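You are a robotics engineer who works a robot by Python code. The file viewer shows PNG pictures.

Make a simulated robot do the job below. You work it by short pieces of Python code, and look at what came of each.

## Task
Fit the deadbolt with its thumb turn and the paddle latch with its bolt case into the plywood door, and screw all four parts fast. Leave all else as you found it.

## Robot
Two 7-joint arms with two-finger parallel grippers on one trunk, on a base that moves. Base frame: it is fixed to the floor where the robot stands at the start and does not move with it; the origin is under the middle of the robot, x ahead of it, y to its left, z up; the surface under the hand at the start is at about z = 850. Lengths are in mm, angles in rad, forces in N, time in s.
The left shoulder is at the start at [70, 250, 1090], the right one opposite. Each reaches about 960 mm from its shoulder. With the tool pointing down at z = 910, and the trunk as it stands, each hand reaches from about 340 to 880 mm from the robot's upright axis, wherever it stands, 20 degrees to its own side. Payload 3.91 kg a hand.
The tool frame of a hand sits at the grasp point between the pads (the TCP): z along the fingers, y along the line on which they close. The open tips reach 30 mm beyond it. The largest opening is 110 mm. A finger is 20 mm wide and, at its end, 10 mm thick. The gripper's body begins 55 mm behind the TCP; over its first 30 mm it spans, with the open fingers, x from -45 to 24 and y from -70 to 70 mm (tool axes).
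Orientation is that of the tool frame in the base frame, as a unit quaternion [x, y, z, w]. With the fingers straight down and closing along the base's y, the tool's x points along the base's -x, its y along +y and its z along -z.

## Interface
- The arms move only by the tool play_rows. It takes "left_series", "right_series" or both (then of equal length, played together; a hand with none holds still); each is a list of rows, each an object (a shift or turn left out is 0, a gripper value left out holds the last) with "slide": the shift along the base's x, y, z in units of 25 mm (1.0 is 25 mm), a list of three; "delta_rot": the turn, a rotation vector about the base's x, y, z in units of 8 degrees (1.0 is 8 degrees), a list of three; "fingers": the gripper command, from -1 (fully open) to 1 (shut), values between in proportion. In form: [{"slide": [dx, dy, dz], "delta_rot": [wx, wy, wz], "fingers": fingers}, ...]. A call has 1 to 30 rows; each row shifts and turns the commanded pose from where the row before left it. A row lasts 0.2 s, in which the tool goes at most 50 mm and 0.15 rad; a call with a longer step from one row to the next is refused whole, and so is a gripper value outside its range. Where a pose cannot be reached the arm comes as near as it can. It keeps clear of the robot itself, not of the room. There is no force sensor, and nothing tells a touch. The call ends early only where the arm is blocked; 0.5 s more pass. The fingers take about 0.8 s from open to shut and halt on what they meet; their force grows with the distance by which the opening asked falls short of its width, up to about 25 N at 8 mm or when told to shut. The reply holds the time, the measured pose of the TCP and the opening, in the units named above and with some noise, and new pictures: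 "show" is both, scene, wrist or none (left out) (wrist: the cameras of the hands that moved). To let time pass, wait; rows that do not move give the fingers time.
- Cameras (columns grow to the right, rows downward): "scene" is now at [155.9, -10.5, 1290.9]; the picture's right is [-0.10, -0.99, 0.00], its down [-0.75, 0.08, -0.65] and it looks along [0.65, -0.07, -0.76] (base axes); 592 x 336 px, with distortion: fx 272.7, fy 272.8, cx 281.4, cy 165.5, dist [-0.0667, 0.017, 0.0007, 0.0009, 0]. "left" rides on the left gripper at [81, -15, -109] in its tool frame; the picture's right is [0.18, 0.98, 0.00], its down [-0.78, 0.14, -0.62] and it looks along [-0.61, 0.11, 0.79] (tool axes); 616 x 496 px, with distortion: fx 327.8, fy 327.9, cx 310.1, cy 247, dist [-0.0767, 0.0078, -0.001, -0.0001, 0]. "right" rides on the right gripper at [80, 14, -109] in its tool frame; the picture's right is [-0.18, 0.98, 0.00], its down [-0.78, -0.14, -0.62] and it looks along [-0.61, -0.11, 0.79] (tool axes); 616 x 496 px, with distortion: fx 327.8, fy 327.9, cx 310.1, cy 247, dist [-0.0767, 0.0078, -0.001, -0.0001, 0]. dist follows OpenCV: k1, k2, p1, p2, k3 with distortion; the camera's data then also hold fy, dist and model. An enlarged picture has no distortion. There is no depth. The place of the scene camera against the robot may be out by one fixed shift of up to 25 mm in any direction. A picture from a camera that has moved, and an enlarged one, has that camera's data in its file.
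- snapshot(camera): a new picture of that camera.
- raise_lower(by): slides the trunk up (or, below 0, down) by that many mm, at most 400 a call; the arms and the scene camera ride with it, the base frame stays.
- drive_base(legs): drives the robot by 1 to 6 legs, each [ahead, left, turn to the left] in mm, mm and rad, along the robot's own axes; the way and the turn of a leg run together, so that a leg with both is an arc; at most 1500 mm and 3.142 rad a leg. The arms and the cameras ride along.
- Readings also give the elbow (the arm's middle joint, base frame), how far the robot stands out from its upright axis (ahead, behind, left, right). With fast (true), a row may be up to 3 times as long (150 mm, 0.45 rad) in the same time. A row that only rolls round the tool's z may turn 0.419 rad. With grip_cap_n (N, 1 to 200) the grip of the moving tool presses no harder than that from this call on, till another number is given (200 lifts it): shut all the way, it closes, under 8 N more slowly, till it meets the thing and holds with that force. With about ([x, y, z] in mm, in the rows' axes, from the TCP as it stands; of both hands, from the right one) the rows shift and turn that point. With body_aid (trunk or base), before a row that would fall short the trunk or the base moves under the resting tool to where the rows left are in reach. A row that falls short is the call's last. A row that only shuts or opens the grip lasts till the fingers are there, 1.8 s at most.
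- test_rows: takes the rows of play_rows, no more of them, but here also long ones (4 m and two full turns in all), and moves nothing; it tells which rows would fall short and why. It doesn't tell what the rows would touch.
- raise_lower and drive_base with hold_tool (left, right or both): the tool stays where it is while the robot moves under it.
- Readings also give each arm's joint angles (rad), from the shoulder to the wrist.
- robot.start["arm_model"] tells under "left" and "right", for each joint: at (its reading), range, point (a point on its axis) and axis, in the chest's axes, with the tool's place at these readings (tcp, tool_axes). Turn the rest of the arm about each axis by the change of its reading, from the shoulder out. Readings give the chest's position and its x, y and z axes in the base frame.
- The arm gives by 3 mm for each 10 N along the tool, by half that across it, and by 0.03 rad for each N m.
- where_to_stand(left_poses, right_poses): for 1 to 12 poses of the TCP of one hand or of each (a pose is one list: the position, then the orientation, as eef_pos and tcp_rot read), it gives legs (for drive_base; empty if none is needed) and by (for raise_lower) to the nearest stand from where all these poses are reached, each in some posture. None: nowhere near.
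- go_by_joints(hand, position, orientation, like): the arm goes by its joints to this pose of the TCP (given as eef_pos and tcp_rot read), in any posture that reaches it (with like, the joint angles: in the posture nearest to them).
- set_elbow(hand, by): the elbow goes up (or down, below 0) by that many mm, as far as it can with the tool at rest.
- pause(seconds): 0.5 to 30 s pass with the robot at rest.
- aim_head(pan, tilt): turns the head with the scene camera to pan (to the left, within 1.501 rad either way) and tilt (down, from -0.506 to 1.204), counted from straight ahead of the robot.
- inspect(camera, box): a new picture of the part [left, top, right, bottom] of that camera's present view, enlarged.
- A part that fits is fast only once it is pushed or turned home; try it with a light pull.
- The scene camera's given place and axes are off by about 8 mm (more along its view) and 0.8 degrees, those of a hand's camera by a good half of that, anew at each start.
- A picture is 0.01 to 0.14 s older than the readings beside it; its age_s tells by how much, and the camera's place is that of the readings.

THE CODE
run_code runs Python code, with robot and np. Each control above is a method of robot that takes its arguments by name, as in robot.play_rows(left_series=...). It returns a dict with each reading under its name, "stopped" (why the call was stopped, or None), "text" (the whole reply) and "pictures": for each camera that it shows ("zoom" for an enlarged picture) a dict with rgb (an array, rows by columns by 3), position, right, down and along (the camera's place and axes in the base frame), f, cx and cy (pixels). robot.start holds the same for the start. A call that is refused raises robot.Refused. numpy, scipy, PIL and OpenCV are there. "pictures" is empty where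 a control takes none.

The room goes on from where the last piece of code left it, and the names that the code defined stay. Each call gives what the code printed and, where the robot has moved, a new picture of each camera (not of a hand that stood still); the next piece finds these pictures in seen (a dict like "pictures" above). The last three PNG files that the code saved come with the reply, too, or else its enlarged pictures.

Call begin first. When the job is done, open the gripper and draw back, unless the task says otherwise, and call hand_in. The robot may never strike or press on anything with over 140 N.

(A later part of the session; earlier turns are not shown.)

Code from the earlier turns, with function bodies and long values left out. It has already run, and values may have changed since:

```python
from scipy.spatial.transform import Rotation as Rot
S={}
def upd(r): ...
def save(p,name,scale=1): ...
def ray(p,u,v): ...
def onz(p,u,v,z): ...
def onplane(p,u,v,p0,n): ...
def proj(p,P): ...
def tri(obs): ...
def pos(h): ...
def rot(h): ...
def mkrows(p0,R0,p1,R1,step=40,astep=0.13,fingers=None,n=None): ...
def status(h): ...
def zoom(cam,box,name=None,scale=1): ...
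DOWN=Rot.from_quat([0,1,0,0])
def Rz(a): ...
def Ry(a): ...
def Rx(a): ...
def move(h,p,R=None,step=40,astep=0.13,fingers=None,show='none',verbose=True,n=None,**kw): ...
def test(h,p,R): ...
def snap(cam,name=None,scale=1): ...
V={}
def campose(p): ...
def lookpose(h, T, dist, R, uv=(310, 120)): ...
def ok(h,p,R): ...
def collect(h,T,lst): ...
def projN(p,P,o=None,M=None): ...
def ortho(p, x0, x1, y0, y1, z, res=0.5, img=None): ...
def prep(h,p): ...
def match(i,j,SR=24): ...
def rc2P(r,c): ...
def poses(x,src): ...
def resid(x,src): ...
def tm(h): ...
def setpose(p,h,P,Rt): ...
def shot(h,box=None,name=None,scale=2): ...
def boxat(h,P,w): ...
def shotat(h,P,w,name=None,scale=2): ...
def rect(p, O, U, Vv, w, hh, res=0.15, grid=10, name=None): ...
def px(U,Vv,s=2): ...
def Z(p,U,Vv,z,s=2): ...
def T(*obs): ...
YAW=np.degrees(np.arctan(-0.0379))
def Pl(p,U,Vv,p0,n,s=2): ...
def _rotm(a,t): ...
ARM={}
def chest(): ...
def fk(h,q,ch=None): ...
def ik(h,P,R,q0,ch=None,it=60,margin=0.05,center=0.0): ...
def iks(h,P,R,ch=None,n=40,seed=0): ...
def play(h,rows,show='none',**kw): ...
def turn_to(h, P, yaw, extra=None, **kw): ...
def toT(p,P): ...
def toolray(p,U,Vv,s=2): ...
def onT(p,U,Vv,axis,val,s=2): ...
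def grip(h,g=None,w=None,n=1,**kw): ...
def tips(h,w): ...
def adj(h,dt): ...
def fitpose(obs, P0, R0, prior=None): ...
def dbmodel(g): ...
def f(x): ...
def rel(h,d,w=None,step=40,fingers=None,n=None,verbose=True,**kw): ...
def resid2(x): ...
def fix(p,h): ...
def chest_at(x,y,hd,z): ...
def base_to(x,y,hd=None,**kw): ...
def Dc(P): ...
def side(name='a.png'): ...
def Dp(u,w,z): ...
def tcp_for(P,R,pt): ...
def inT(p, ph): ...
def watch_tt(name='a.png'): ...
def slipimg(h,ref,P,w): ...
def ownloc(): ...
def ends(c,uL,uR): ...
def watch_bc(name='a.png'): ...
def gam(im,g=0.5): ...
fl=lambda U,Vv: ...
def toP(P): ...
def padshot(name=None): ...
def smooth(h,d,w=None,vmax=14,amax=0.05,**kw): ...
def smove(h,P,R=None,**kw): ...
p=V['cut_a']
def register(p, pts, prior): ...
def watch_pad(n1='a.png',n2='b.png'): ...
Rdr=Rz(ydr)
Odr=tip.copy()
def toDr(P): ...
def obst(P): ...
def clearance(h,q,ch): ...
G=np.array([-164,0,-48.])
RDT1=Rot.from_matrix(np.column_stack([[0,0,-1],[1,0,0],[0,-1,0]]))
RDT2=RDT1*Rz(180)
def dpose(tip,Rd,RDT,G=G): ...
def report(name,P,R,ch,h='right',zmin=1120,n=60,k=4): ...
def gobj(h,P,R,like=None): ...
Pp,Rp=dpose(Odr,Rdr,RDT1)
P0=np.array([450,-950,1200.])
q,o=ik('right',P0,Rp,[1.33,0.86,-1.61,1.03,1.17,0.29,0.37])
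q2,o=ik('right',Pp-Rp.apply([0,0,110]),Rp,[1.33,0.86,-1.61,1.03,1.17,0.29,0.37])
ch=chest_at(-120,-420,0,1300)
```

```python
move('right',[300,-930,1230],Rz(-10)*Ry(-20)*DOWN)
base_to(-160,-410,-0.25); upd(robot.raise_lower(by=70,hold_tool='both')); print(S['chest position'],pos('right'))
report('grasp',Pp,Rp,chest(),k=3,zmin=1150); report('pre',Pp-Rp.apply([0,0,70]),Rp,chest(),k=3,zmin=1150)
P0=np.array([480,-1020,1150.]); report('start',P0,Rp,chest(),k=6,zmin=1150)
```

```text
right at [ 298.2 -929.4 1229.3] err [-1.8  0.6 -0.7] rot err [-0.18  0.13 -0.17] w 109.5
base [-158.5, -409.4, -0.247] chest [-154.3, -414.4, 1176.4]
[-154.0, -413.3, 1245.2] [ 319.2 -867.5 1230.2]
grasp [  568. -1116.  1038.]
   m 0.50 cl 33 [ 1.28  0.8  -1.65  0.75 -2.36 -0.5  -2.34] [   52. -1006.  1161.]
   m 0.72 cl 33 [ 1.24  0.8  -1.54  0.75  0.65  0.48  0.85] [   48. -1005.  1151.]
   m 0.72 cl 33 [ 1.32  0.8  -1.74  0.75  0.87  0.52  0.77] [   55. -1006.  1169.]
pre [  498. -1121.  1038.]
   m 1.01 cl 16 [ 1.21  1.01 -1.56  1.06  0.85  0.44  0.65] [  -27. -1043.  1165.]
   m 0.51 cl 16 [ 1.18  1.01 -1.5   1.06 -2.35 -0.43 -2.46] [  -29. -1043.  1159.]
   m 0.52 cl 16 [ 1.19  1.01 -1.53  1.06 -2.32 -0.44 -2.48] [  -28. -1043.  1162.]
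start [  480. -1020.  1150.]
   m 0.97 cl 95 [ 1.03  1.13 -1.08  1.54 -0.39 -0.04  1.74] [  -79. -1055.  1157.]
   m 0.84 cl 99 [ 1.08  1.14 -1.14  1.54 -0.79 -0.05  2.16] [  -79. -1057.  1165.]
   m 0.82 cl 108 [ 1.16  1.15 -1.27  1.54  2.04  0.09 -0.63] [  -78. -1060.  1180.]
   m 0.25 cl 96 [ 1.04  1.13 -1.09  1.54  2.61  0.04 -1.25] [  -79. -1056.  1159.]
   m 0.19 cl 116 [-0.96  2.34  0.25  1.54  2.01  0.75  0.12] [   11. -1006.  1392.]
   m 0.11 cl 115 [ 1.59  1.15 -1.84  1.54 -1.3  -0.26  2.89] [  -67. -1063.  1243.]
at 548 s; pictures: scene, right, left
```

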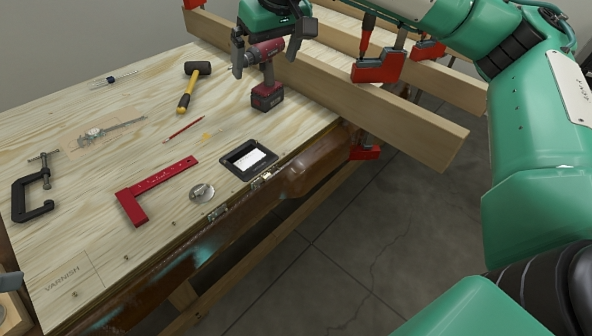

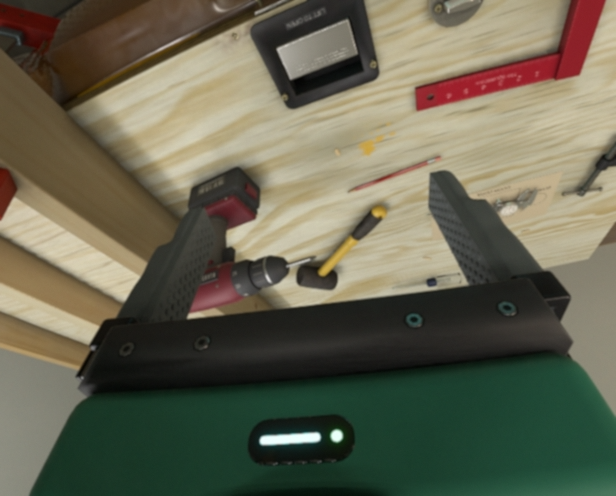

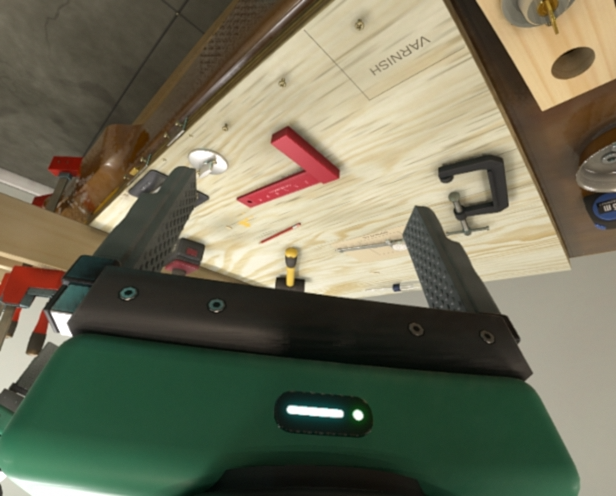

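```python
def simpath(h,P0,R0,q0,P1,R1,n=10,ch=None):
    q=np.array(q0); w=(R1*R0.inv()).as_rotvec(); cm=1e9; mm=9
    for t in np.linspace(0,1,n+1)[1:]:
        q,o=ik(h,P0+(P1-P0)*t,Rot.from_rotvec(w*t)*R0,q,ch); cm=min(cm,clearance(h,q,ch)); mm=min(mm,np.minimum(q-ARM[h]['lo'],ARM[h]['hi']-q).min())
        if not o: print('IK fail at',t); break
    print('end q',q,'elbow',fk(h,q,ch)[2][3].round(),'min clear %.0f margin %.2f'%(cm,mm)); return q
Ppre=Pp-Rp.apply([0,0,72]); qpre=ik('right',Ppre,Rp,[1.3,1.01,-1.7,1.06,0.95,0.46,0.65])[0]
R1=Rz(35)*Ry(-100)*DOWN; P1=np.array([450,-880,1220.])
q1=simpath('right',Ppre,Rp,qpre,P1,R1)
gobj('right',P1,R1,q1); grip('right',w=80,n=2)
Pm=np.array([470,-1080,1130.])
q=simpath('right',pos('right'),rot('right'),S['right_joint angles'],Pm,Rz(15)*Ry(-95)*DOWN); q=simpath('right',Pm,Rz(15)*Ry(-95)*DOWN,q,Ppre,Rp)
```

```text
end q [ 1.59  1.14 -1.74  1.65  0.75  0.48  0.82] elbow [  -62. -1062.  1245.] min clear 29 margin 0.82
Traceback (most recent call last):
  File "code110", line 11, in <module>
    gobj('right',P1,R1,q1); grip('right',w=80,n=2)
    ~~~~^^^^^^^^^^^^^^^^^^
  File "code107", line 4, in gobj
    r=upd(robot.go_by_joints(hand=h,position=[float(x) for x in P],orientation=[float(x) for x in R.as_quat()],**kw))
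          ~~~~~~~~~~~~~~~~~~^^^^^^^^^^^^^^^^^^^^^^^^^^^^^^^^^^^^^^^^^^^^^^^^^^^^^^^^^^^^^^^^^^^^^^^^^^^^^^^^^^^^^^^^
Refused: it found no way there; nothing moved
at 548 s; pictures: scene
```

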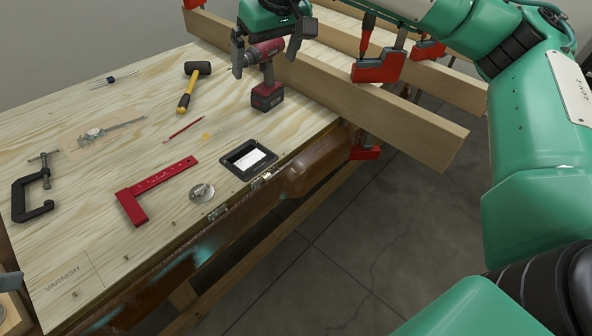

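```python
def jpath(h,qs,n=24):
    q0=np.array(S[h+'_joint angles']); out=[]; allq=[q0]+[np.array(q) for q in qs]
    for a,b in zip(allq[:-1],allq[1:]):
        m=max(2,int(np.abs(b-a).max()/0.09))
        for t in np.linspace(0,1,m+1)[(0 if not out else 1):]:
            q=a+(b-a)*t; p,R,_,_=fk(h,q); out.append((p,Rot.from_matrix(R),q))
    rows=[]
    for (p0,R0,_),(p1,R1,_) in zip(out[:-1],out[1:]): rows+=mkrows(p0,R0,p1,R1)
    P=np.array([o[0] for o in out]); print('tcp box',P.min(0).round(),P.max(0).round(),'clear %.0f'%min(clearance(h,o[2],chest()) for o in out),len(rows))
    return rows
print(S['right_joint angles'],q1)
qm=np.array(S['right_joint angles'])*0.5+q1*0.5; qm[5]=0.7
rows=jpath('right',[qm,q1])
print(robot.test_rows(right_series=rows[:30])['text'])
```

```text
[1.754, 1.059, -1.349, 1.932, -1.616, 1.663, -2.302] [ 1.59  1.14 -1.74  1.65  0.75  0.48  0.82]
tcp box [ 315. -880. 1212.] [ 450. -747. 1261.] clear 141 68
every row is in reach
at 548 s; pictures: scene
```

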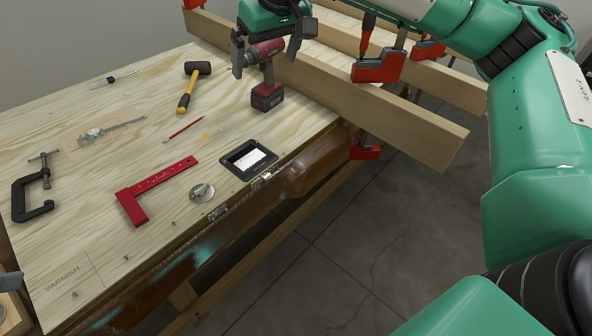

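```python
for i in range(0,len(rows),23):
    play('right',rows[i:i+23]); print(pos('right'),S['right_joint angles'],S['right_elbow'])
grip('right',w=80,n=2)
Pm=np.array([470,-1080,1130.])
q=simpath('right',pos('right'),rot('right'),S['right_joint angles'],Pm,Rz(15)*Ry(-95)*DOWN); q=simpath('right',Pm,Rz(15)*Ry(-95)*DOWN,q,Ppre,Rp)
```

```text
[ 347.7 -755.3 1229.1] [1.48, 1.066, -1.21, 1.834, -0.929, 1.1, -1.173] [-34.8, -1052.7, 1239.1]
[ 406.4 -785.2 1255.9] [1.403, 1.11, -1.316, 1.747, -0.236, 0.635, -0.023] [-52.8, -1056.6, 1220.0]
[ 452.9 -883.7 1216.7] [1.321, 1.141, -1.4, 1.644, 0.445, 0.428, 1.038] [-67.8, -1057.4, 1205.5]
right width 79.9
end q [ 1.21  1.13 -1.39  1.25  0.49  0.49  0.96] elbow [  -69. -1058.  1185.] min clear 21 margin 0.91
end q [ 1.06  1.01 -1.3   1.06  0.58  0.39  0.79] elbow [  -36. -1039.  1141.] min clear 15 margin 1.02
at 565 s; pictures: scene, right
```

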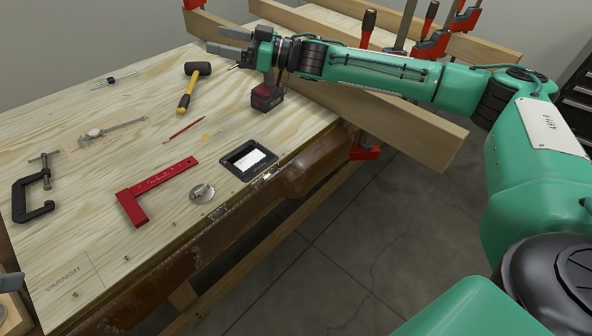

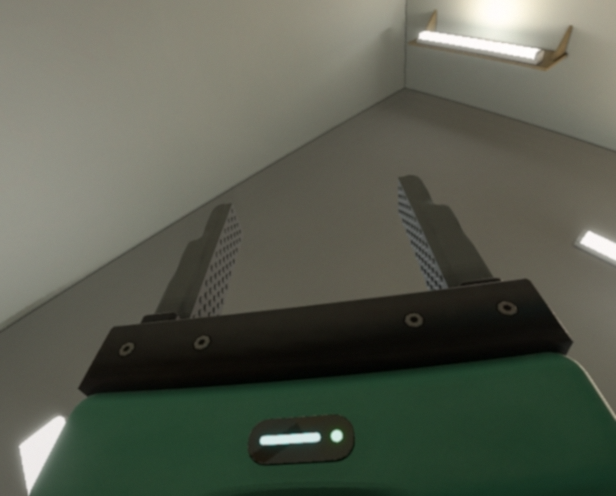

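```python
import inspect as _i
status('left'); status('right')
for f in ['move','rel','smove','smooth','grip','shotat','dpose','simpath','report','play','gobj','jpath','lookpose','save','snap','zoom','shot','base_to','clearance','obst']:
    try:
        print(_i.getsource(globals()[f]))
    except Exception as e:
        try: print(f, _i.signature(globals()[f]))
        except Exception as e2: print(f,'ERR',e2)
print(RDT1, RDT2, G, Pp, Rp, Ppre)
p=snap('scene'); save(p,'scene',2)
```

```text
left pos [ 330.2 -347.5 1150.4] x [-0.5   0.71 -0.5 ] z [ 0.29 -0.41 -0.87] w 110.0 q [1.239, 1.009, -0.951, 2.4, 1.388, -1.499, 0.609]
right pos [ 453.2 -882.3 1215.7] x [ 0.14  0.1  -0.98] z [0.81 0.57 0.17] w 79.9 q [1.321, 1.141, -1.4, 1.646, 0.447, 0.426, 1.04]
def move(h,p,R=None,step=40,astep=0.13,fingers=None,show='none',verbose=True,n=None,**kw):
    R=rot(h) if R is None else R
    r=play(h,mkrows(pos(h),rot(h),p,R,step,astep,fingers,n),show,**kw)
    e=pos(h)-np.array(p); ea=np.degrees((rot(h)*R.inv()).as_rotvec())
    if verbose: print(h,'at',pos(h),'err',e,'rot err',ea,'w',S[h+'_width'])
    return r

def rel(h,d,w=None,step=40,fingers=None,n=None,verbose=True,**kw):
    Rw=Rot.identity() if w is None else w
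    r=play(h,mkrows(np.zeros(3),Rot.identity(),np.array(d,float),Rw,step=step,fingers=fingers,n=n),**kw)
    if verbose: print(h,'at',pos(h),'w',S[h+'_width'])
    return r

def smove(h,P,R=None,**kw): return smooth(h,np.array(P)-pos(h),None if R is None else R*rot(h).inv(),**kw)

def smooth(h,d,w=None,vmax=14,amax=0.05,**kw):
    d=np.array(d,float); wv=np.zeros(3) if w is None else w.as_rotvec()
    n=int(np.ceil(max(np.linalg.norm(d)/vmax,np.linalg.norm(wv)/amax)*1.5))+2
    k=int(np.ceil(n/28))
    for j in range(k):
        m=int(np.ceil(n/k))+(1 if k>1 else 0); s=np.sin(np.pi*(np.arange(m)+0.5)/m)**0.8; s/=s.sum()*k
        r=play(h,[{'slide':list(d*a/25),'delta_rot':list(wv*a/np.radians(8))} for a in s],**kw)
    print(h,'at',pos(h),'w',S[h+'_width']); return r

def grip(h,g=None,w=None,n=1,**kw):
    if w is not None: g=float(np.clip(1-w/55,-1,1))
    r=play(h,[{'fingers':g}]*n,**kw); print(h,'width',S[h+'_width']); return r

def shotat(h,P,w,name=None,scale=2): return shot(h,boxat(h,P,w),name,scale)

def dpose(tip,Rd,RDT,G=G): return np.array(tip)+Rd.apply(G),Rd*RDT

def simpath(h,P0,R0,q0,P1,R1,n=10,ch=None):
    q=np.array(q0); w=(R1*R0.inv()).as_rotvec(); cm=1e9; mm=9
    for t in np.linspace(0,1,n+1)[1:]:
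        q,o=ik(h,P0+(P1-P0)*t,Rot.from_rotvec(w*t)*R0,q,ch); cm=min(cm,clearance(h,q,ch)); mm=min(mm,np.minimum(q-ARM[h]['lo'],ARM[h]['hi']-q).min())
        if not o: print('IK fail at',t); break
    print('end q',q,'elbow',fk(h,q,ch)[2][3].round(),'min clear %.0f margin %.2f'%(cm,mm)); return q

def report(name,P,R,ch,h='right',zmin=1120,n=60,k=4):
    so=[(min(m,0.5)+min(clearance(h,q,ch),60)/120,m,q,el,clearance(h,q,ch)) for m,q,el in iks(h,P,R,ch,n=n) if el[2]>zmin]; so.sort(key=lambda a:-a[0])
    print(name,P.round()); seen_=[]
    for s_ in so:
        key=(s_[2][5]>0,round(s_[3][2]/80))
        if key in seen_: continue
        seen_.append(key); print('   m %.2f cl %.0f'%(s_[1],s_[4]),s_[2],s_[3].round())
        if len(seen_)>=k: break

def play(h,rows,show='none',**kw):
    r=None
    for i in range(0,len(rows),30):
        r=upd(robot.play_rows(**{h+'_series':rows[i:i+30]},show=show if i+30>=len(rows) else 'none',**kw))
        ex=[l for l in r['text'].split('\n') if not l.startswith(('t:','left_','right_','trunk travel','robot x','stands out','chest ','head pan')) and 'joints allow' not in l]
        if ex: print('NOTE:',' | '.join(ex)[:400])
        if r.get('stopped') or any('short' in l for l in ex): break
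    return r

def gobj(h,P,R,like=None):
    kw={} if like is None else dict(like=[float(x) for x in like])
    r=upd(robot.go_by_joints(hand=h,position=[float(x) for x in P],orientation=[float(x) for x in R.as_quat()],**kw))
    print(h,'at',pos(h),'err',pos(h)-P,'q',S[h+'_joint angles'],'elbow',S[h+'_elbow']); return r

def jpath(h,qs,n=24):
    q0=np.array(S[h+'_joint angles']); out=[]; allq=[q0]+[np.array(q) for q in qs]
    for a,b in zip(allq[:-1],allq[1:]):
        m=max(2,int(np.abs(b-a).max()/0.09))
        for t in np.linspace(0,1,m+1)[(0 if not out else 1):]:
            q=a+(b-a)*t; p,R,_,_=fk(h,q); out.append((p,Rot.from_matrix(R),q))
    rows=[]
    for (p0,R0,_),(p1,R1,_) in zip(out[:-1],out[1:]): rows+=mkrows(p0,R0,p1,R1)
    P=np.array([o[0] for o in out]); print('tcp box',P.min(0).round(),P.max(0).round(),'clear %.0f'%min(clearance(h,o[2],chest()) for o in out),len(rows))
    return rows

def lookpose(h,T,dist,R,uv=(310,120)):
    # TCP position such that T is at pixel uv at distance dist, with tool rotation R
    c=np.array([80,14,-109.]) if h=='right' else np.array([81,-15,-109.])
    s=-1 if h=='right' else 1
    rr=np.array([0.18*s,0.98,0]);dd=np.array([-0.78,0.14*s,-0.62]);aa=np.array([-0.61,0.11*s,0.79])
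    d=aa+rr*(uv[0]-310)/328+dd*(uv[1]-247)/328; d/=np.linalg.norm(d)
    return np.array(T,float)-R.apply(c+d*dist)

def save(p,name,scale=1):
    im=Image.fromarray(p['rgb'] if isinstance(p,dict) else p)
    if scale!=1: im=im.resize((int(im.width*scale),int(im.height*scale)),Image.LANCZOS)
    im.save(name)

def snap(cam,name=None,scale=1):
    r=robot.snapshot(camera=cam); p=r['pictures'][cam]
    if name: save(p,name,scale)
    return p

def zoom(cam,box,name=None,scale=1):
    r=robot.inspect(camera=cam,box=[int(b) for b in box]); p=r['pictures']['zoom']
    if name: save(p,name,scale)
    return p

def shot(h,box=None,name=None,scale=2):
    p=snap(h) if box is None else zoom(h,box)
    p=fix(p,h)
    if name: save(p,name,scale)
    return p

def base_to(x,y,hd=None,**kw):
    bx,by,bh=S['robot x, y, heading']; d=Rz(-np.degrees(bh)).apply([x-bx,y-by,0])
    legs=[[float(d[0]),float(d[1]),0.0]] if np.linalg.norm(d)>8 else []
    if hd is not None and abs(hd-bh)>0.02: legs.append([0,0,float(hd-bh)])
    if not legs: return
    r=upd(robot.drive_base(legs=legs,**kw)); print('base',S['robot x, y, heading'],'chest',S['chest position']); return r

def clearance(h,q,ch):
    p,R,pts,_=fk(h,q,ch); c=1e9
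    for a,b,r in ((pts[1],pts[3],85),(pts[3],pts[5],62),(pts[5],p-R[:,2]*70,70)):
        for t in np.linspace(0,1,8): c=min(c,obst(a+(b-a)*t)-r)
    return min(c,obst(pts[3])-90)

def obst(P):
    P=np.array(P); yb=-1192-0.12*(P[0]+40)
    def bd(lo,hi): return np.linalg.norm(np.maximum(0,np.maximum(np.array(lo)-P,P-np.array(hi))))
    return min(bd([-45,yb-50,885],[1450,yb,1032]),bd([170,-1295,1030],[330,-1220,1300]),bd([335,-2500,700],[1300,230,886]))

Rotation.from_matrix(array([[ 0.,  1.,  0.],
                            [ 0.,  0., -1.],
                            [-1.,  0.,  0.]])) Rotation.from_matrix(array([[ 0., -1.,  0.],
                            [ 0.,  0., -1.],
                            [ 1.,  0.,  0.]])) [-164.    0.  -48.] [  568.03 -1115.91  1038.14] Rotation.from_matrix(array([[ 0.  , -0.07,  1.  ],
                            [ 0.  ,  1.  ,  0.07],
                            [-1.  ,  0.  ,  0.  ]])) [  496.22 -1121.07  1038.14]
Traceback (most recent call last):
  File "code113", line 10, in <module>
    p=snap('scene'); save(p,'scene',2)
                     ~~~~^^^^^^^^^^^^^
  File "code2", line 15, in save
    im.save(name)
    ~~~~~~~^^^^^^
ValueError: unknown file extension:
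at 565 s; pictures: none, as the robot has not moved
```

```python
p=snap('scene'); save(p,'scene.png',2)
p=shot('right',None,'r.png',2)
```

```text
at 565 s; pictures: scene.png, r.png
```

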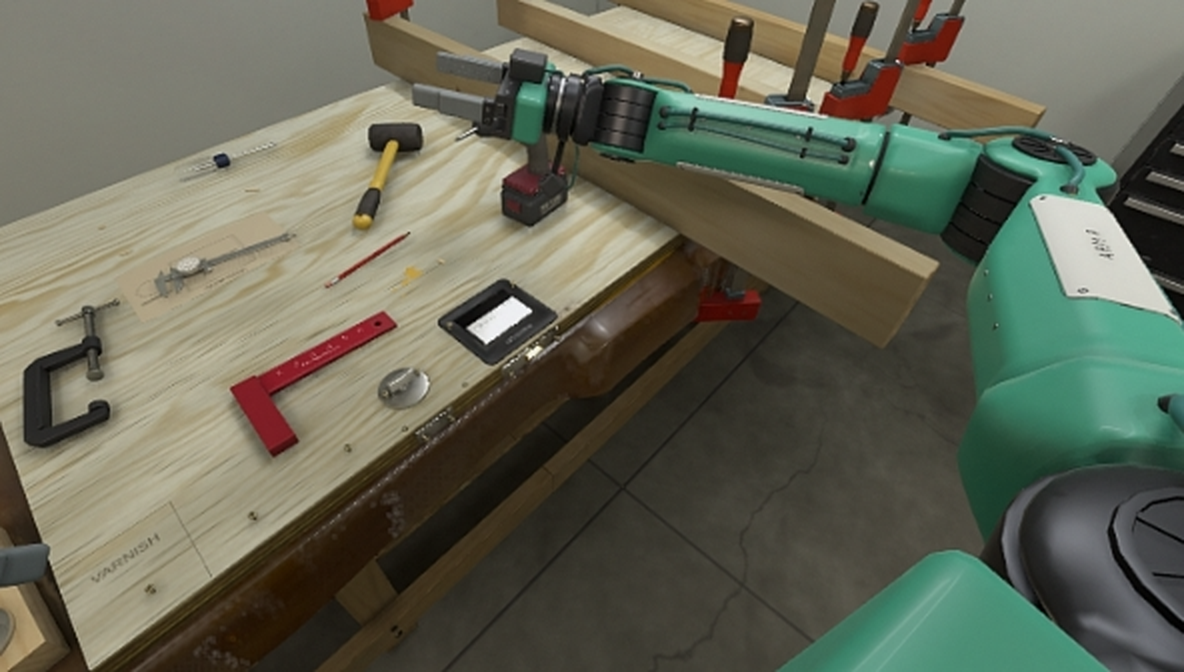

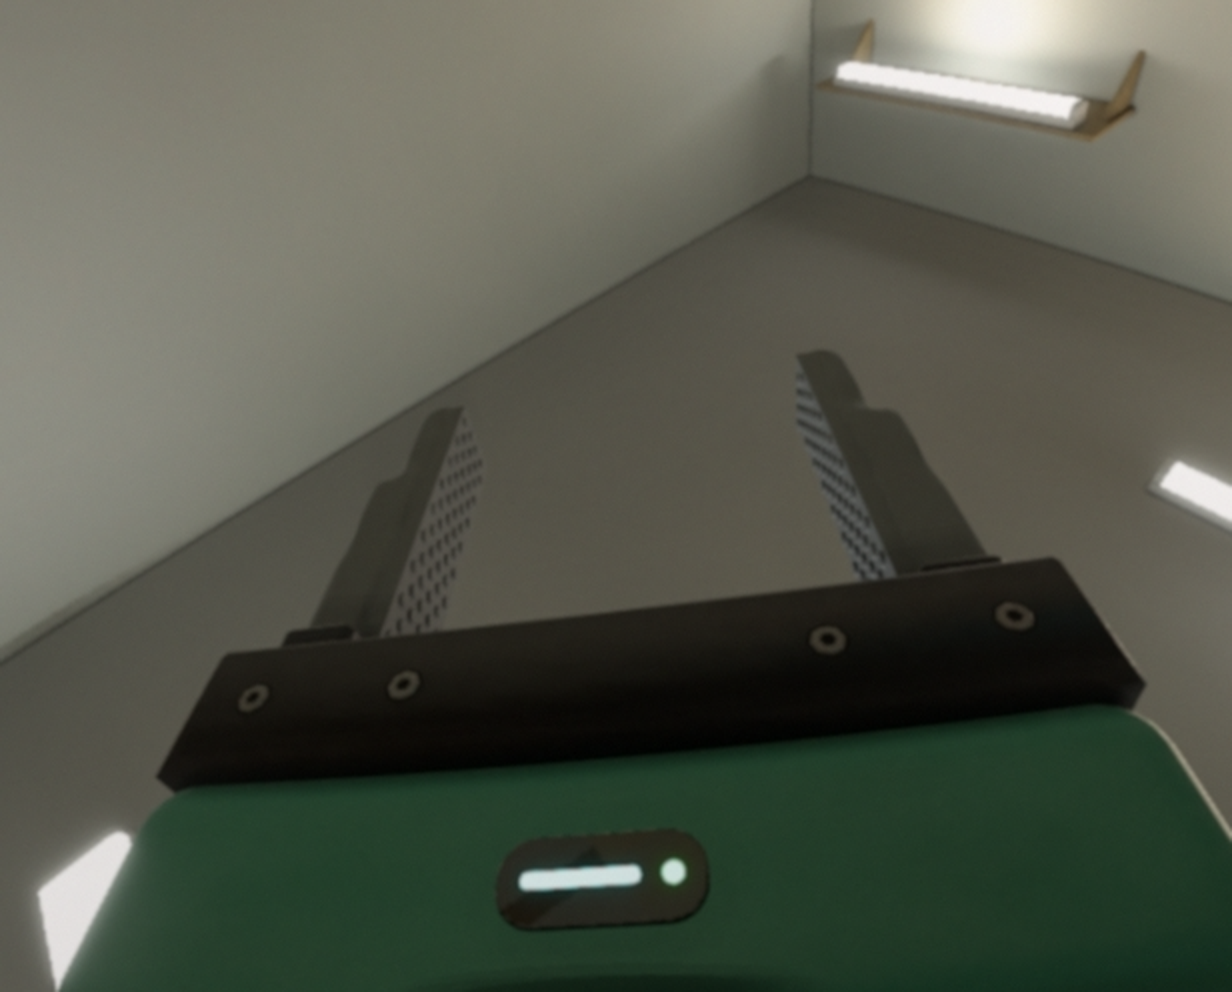

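```python
Pm=np.array([470,-1080,1130.]); Rm=Rz(15)*Ry(-95)*DOWN
ch=chest()
q=simpath('right',pos('right'),rot('right'),S['right_joint angles'],Pm,Rm,ch=ch)
q=simpath('right',Pm,Rm,q,Ppre,Rp,ch=ch)
q=simpath('right',Ppre,Rp,q,Pp,Rp,ch=ch)
smove('right',Pm,Rm,vmax=25,amax=0.08)
status('right'); print(S['right_elbow'],S['chest position'])
p=snap('scene'); save(p,'scene.png',2)
p=shot('right',None,'r.png',2)
```

```text
end q [ 1.21  1.13 -1.39  1.25  0.49  0.49  0.96] elbow [  -69. -1058.  1185.] min clear 21 margin 0.91
end q [ 1.06  1.01 -1.3   1.06  0.58  0.39  0.79] elbow [  -36. -1039.  1141.] min clear 15 margin 1.02
end q [ 1.19  0.79 -1.41  0.75  0.51  0.47  0.92] elbow [   46. -1003.  1141.] min clear 16 margin 0.71
right at [  470.1 -1080.3  1131.4] w 79.9
right pos [  470.1 -1080.3  1131.4] x [ 0.08  0.02 -1.  ] z [0.96 0.26 0.09] w 79.9 q [1.241, 1.15, -1.422, 1.271, 0.508, 0.482, 0.962]
[-74.6, -1059.6, 1187.1] [-153.5, -414.3, 1242.1]
at 568 s; pictures: scene, right, scene.png, r.png
```

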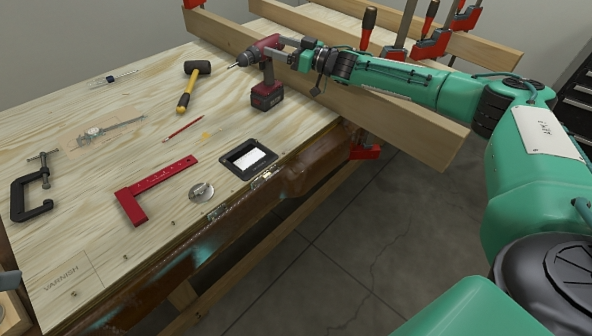

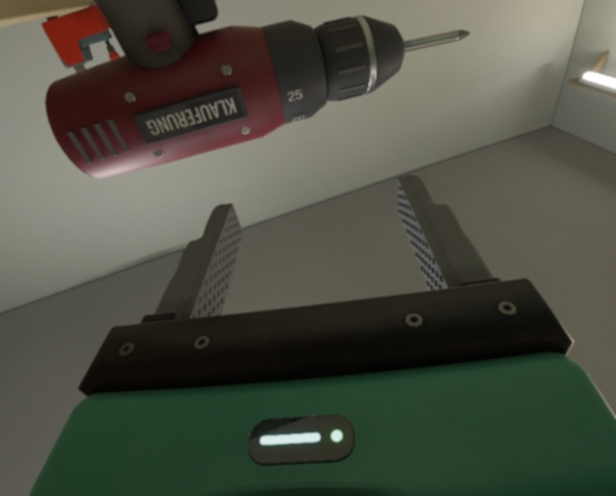

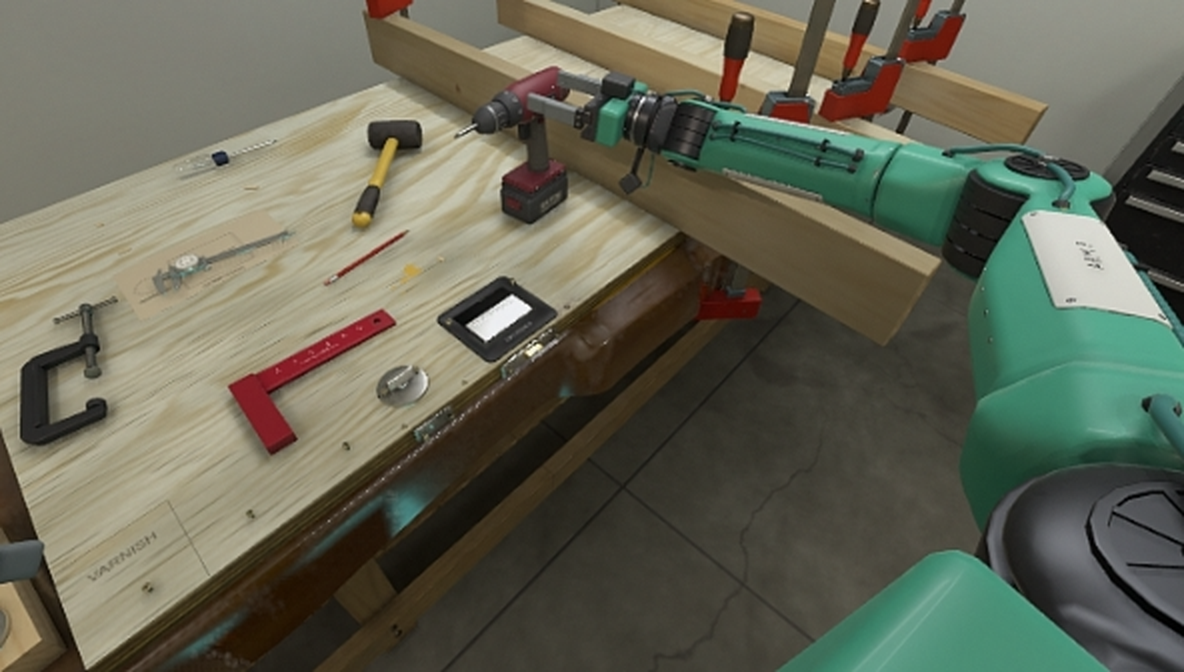

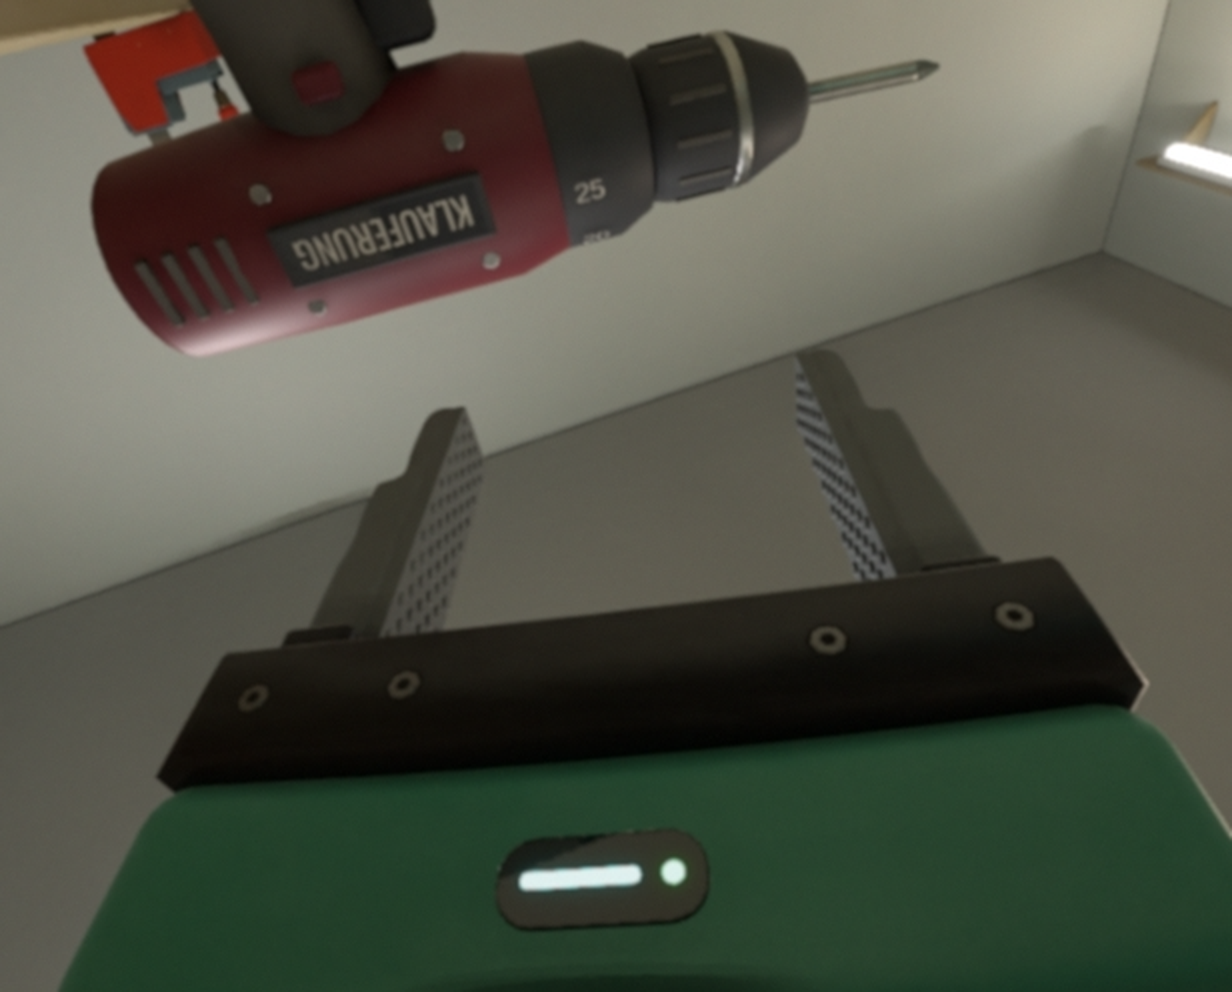

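```python
V['dA']=p
Ppre2=Pp-Rp.apply([0,0,85])
smove('right',Ppre2+[0,0,15],Rp,vmax=15,amax=0.05)
status('right'); print(S['right_elbow'],S['chest position'])
p=snap('scene'); save(p,'scene.png',2)
p=shot('right',None,'r.png',2); V['dB']=p
```

```text
right at [  483.2 -1123.   1052.9] w 79.9
right pos [  483.2 -1123.   1052.9] x [ 0. -0. -1.] z [1.   0.07 0.  ] w 79.9 q [1.061, 1.07, -1.288, 1.148, 0.614, 0.36, 0.77]
[-57.1, -1047.5, 1149.8] [-154.3, -413.1, 1246.9]
at 572 s; pictures: scene, right, scene.png, r.png
```

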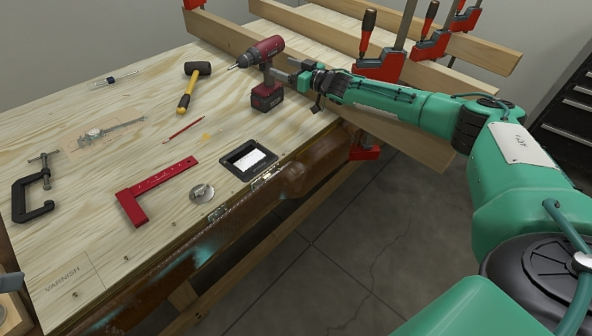

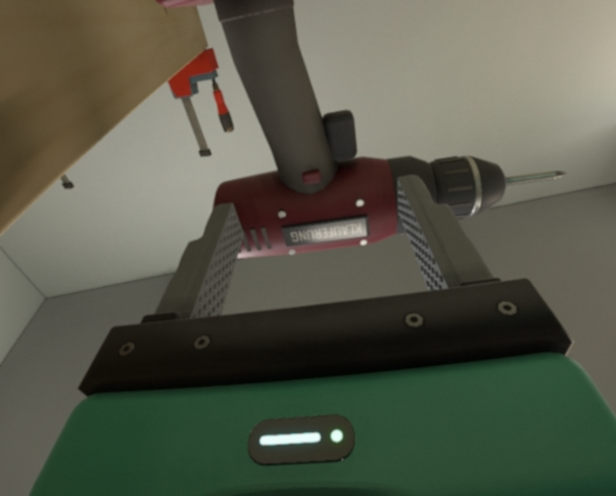

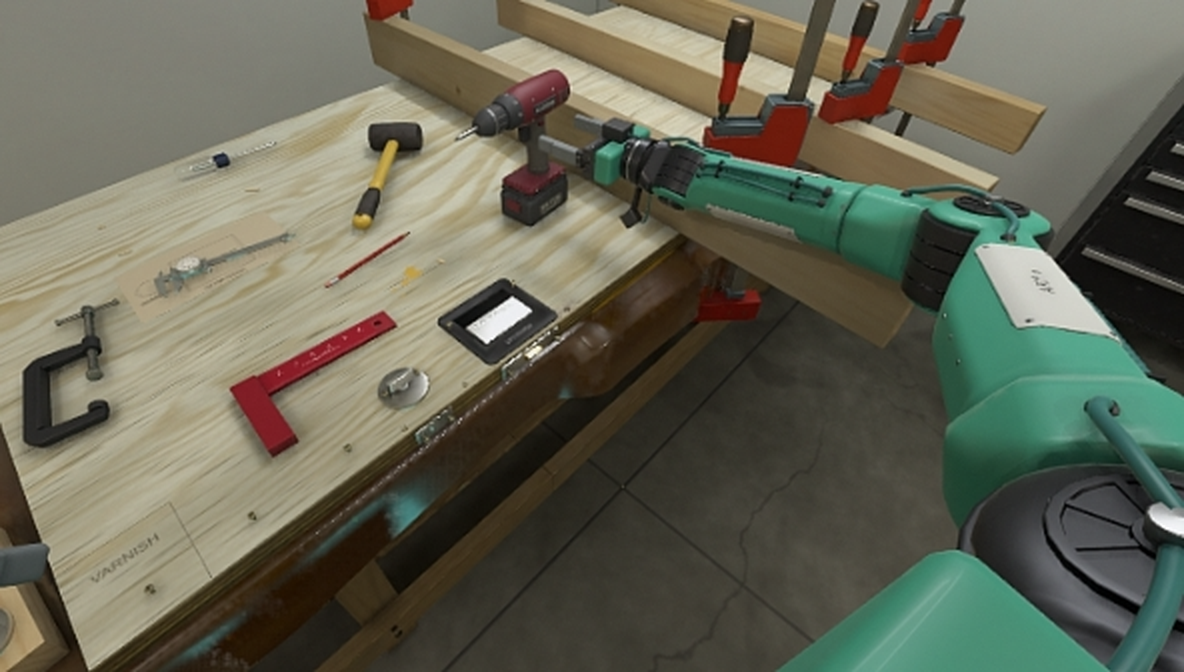

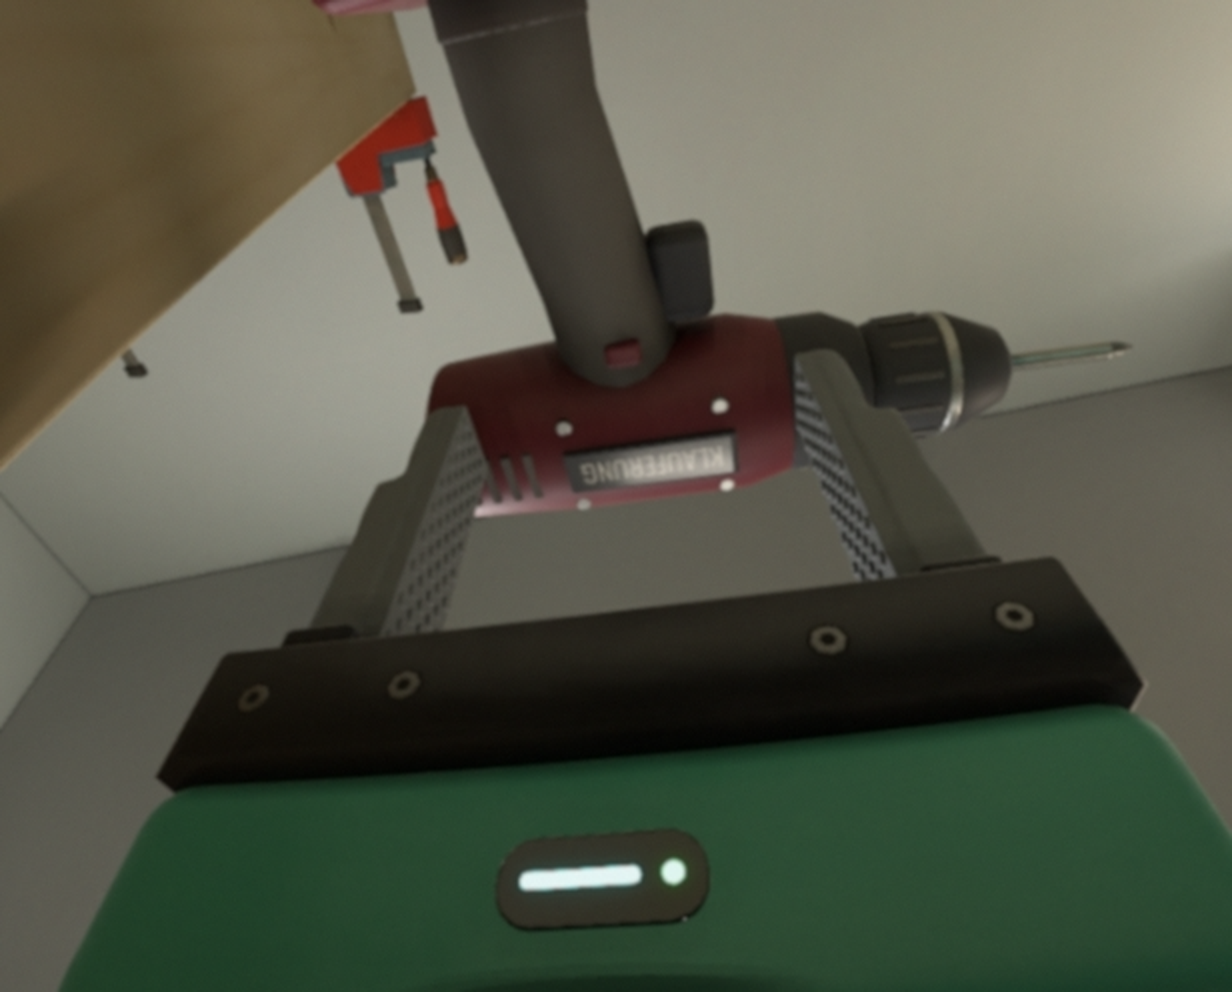

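```python
A_,B_=V['dA'],V['dB']
feat={'tip':((940,65),(1133,346)),'r1':((260,194),(564,428)),'r2':((453,140),(720,406)),'r3':((491,260),(727,485)),'r4':((317,305),(584,504)),'slide':((320,87),(622,354)),'bitbase':((808,94),(1012,361))}
for k,(a,b) in feat.items():
    r=T((A_,*a),(B_,*b)); P=r[0] if isinstance(r,tuple) else r
    print(k,r,toDr(P))
n=Rdr.apply([0,1,0])
im=rect(B_,Odr+Rdr.apply([-160,0,-50]),Rdr.apply([-1,0,0]),[0,0,1],200,190,res=0.2,grid=10)
save(gam(im,0.6),'a.png')
```

```text
tip (array([ 560.5 , -948.99, 1088.51]), [0.05, 0.05]) [ 3.03 -4.44  2.37]
r1 (array([  547.51, -1141.71,  1073.29]), [0.19, 0.19]) [-188.26   22.32  -12.85]
r2 (array([  543.59, -1093.94,  1073.2 ]), [0.17, 0.17]) [-140.33   22.81  -12.95]
r3 (array([  544.26, -1093.9 ,  1103.86]), [0.19, 0.19]) [-140.35   22.13   17.72]
r4 (array([  546.1 , -1141.37,  1102.57]), [0.38, 0.38]) [-187.82   23.7    16.43]
slide (array([  555.99, -1120.03,  1056.55]), [0.26, 0.26]) [-167.25   12.31  -29.59]
bitbase (array([ 565.22, -989.98, 1089.15]), [0.31, 0.31]) [-38.19  -6.22   3.01]
at 572 s; pictures: a.png
```

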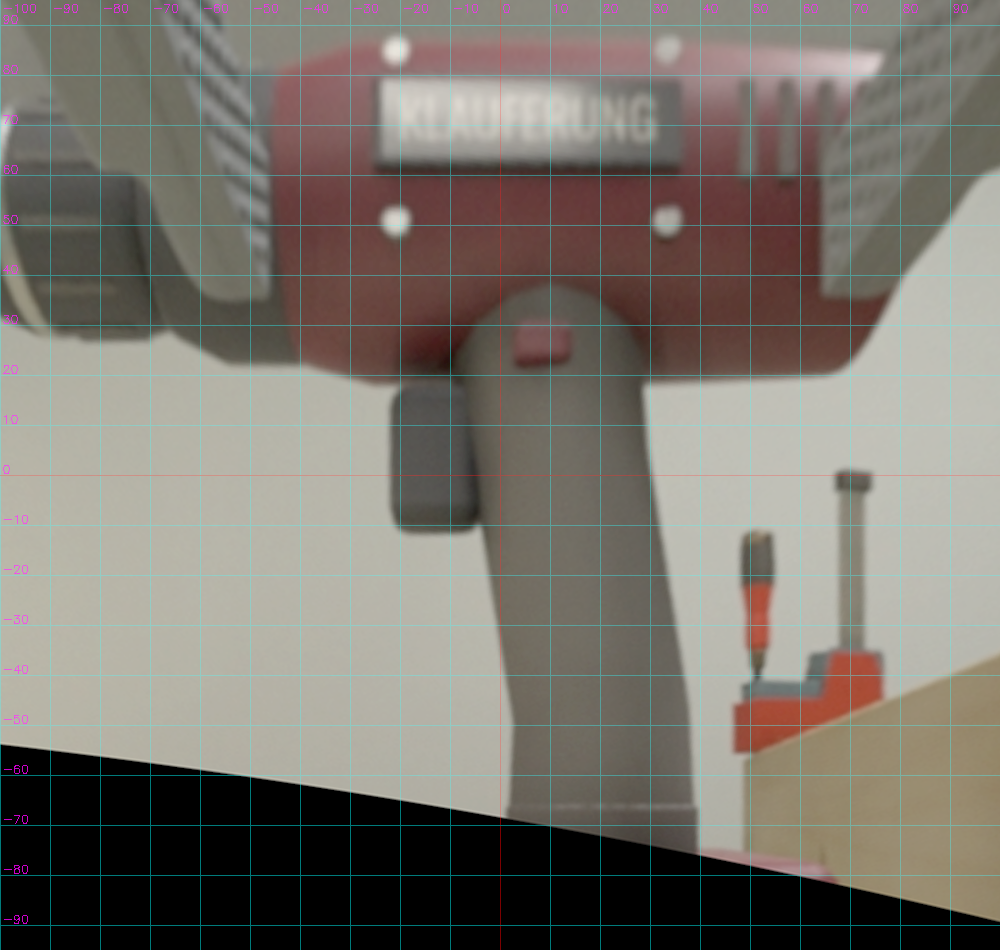

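```python
Odr0=Odr.copy(); Odr=Odr+Rdr.apply([2.0,-3.5,2.2]); print(Odr)
G=np.array([-165.5,0,-45.]); Pp,Rp=dpose(Odr,Rdr,RDT1,G); print(Pp)
smove('right',Pp-Rp.apply([0,0,55]),Rp,vmax=10,amax=0.05)
p=shot('right',None,'r.png',2); V['dC']=p
im=rect(p,Odr+Rdr.apply([-160,0,-50]),Rdr.apply([-1,0,0]),[0,0,1],160,130,res=0.16,grid=10)
save(gam(im,0.6),'a.png'); print(toDr(pos('right')))
p=snap('scene'); save(p,'scene.png',2)
```

```text
[ 559.63 -950.09 1088.34]
[  571.49 -1115.16  1043.34]
right at [  517.4 -1119.   1043.5] w 79.9
[-165.45   54.22  -44.84]
at 574 s; pictures: scene, right, r.png, a.png, scene.png
```

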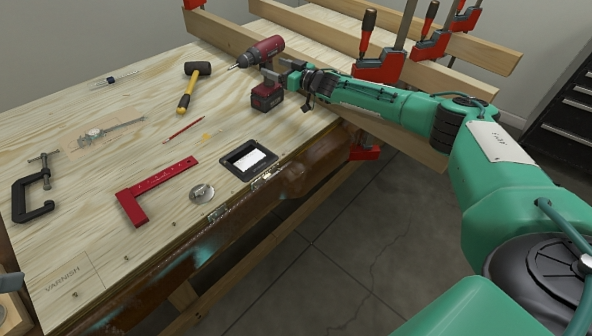

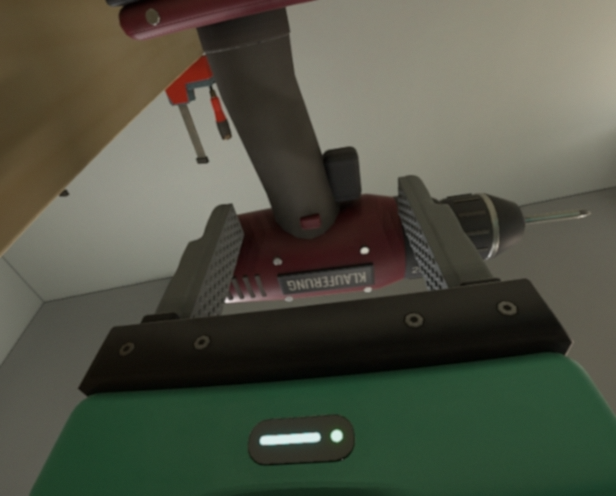

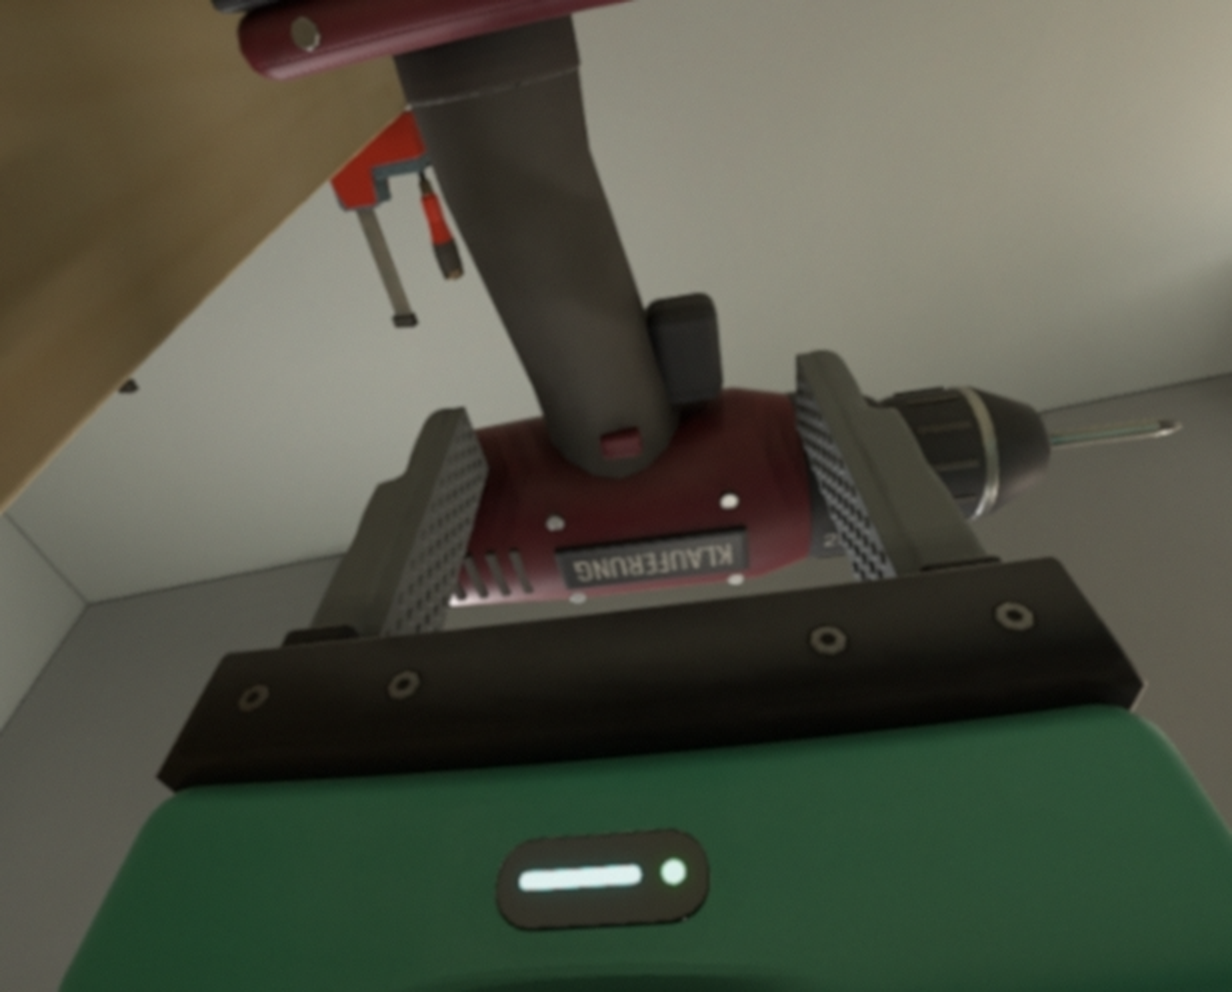

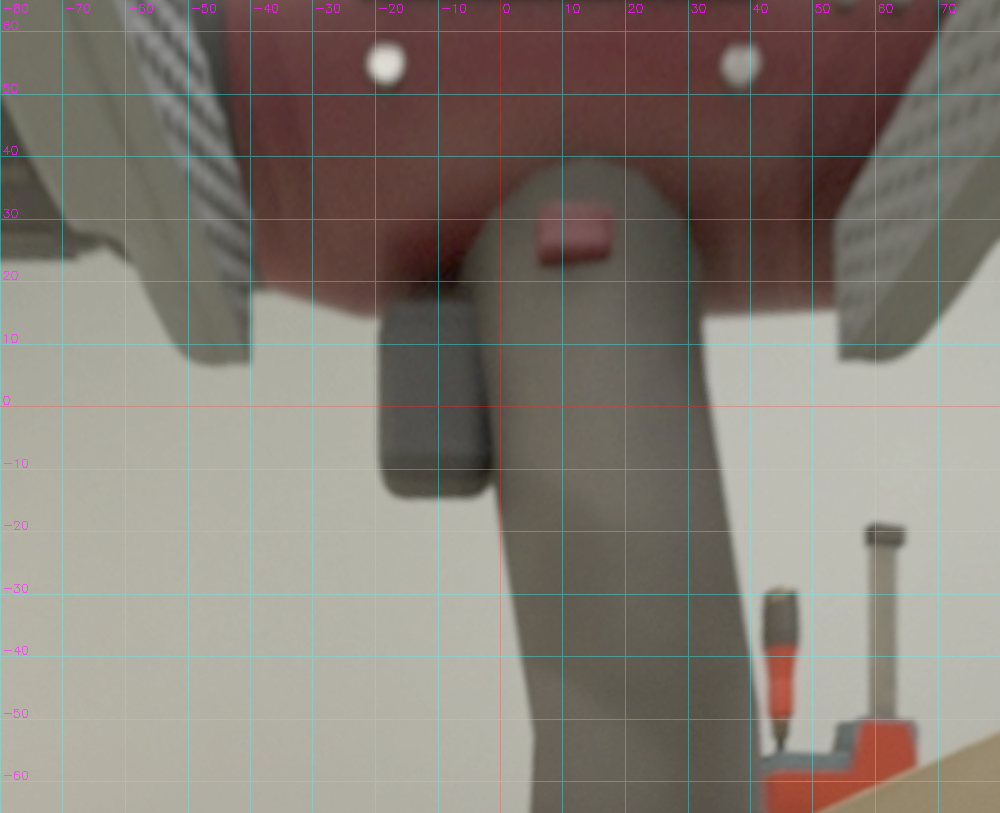

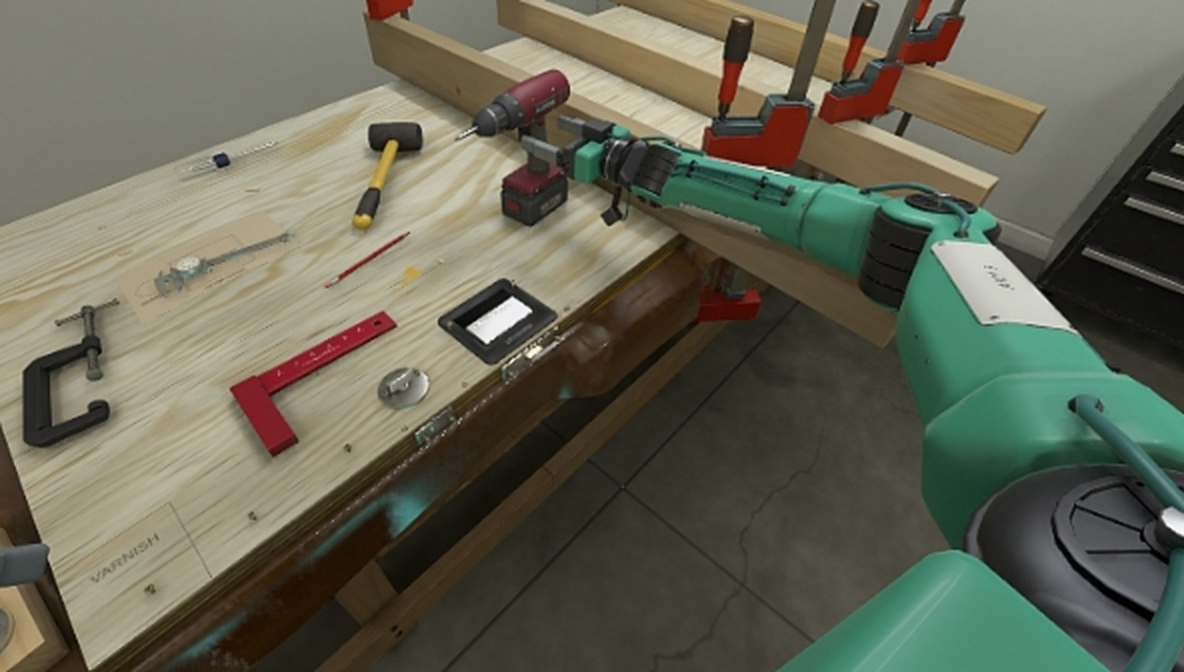

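```python
G=np.array([-168.5,-4,-45.]); Pp,Rp=dpose(Odr,Rdr,RDT1,G); print(Pp)
smove('right',Pp,Rp,vmax=8,amax=0.05)
p=shot('right',None,'r.png',2); V['dD']=p
print(toDr(pos('right')),S['right_elbow'],S['right_joint angles'])
p=snap('scene'); 
u=proj(p,Odr+Rdr.apply([-120,0,-60])); print(u)
z=zoom('scene',[215,20,325,120],'z.png',2)
```

```text
[  575.69 -1117.87  1043.34]
right at [  574.6 -1117.   1043.7] w 79.9
[-167.56   -2.97  -44.64] [47.9, -1003.9, 1147.2] [1.211, 0.794, -1.431, 0.747, 0.499, 0.456, 0.939]
[255.57  74.78]
at 577 s; pictures: scene, right, r.png, z.png
```

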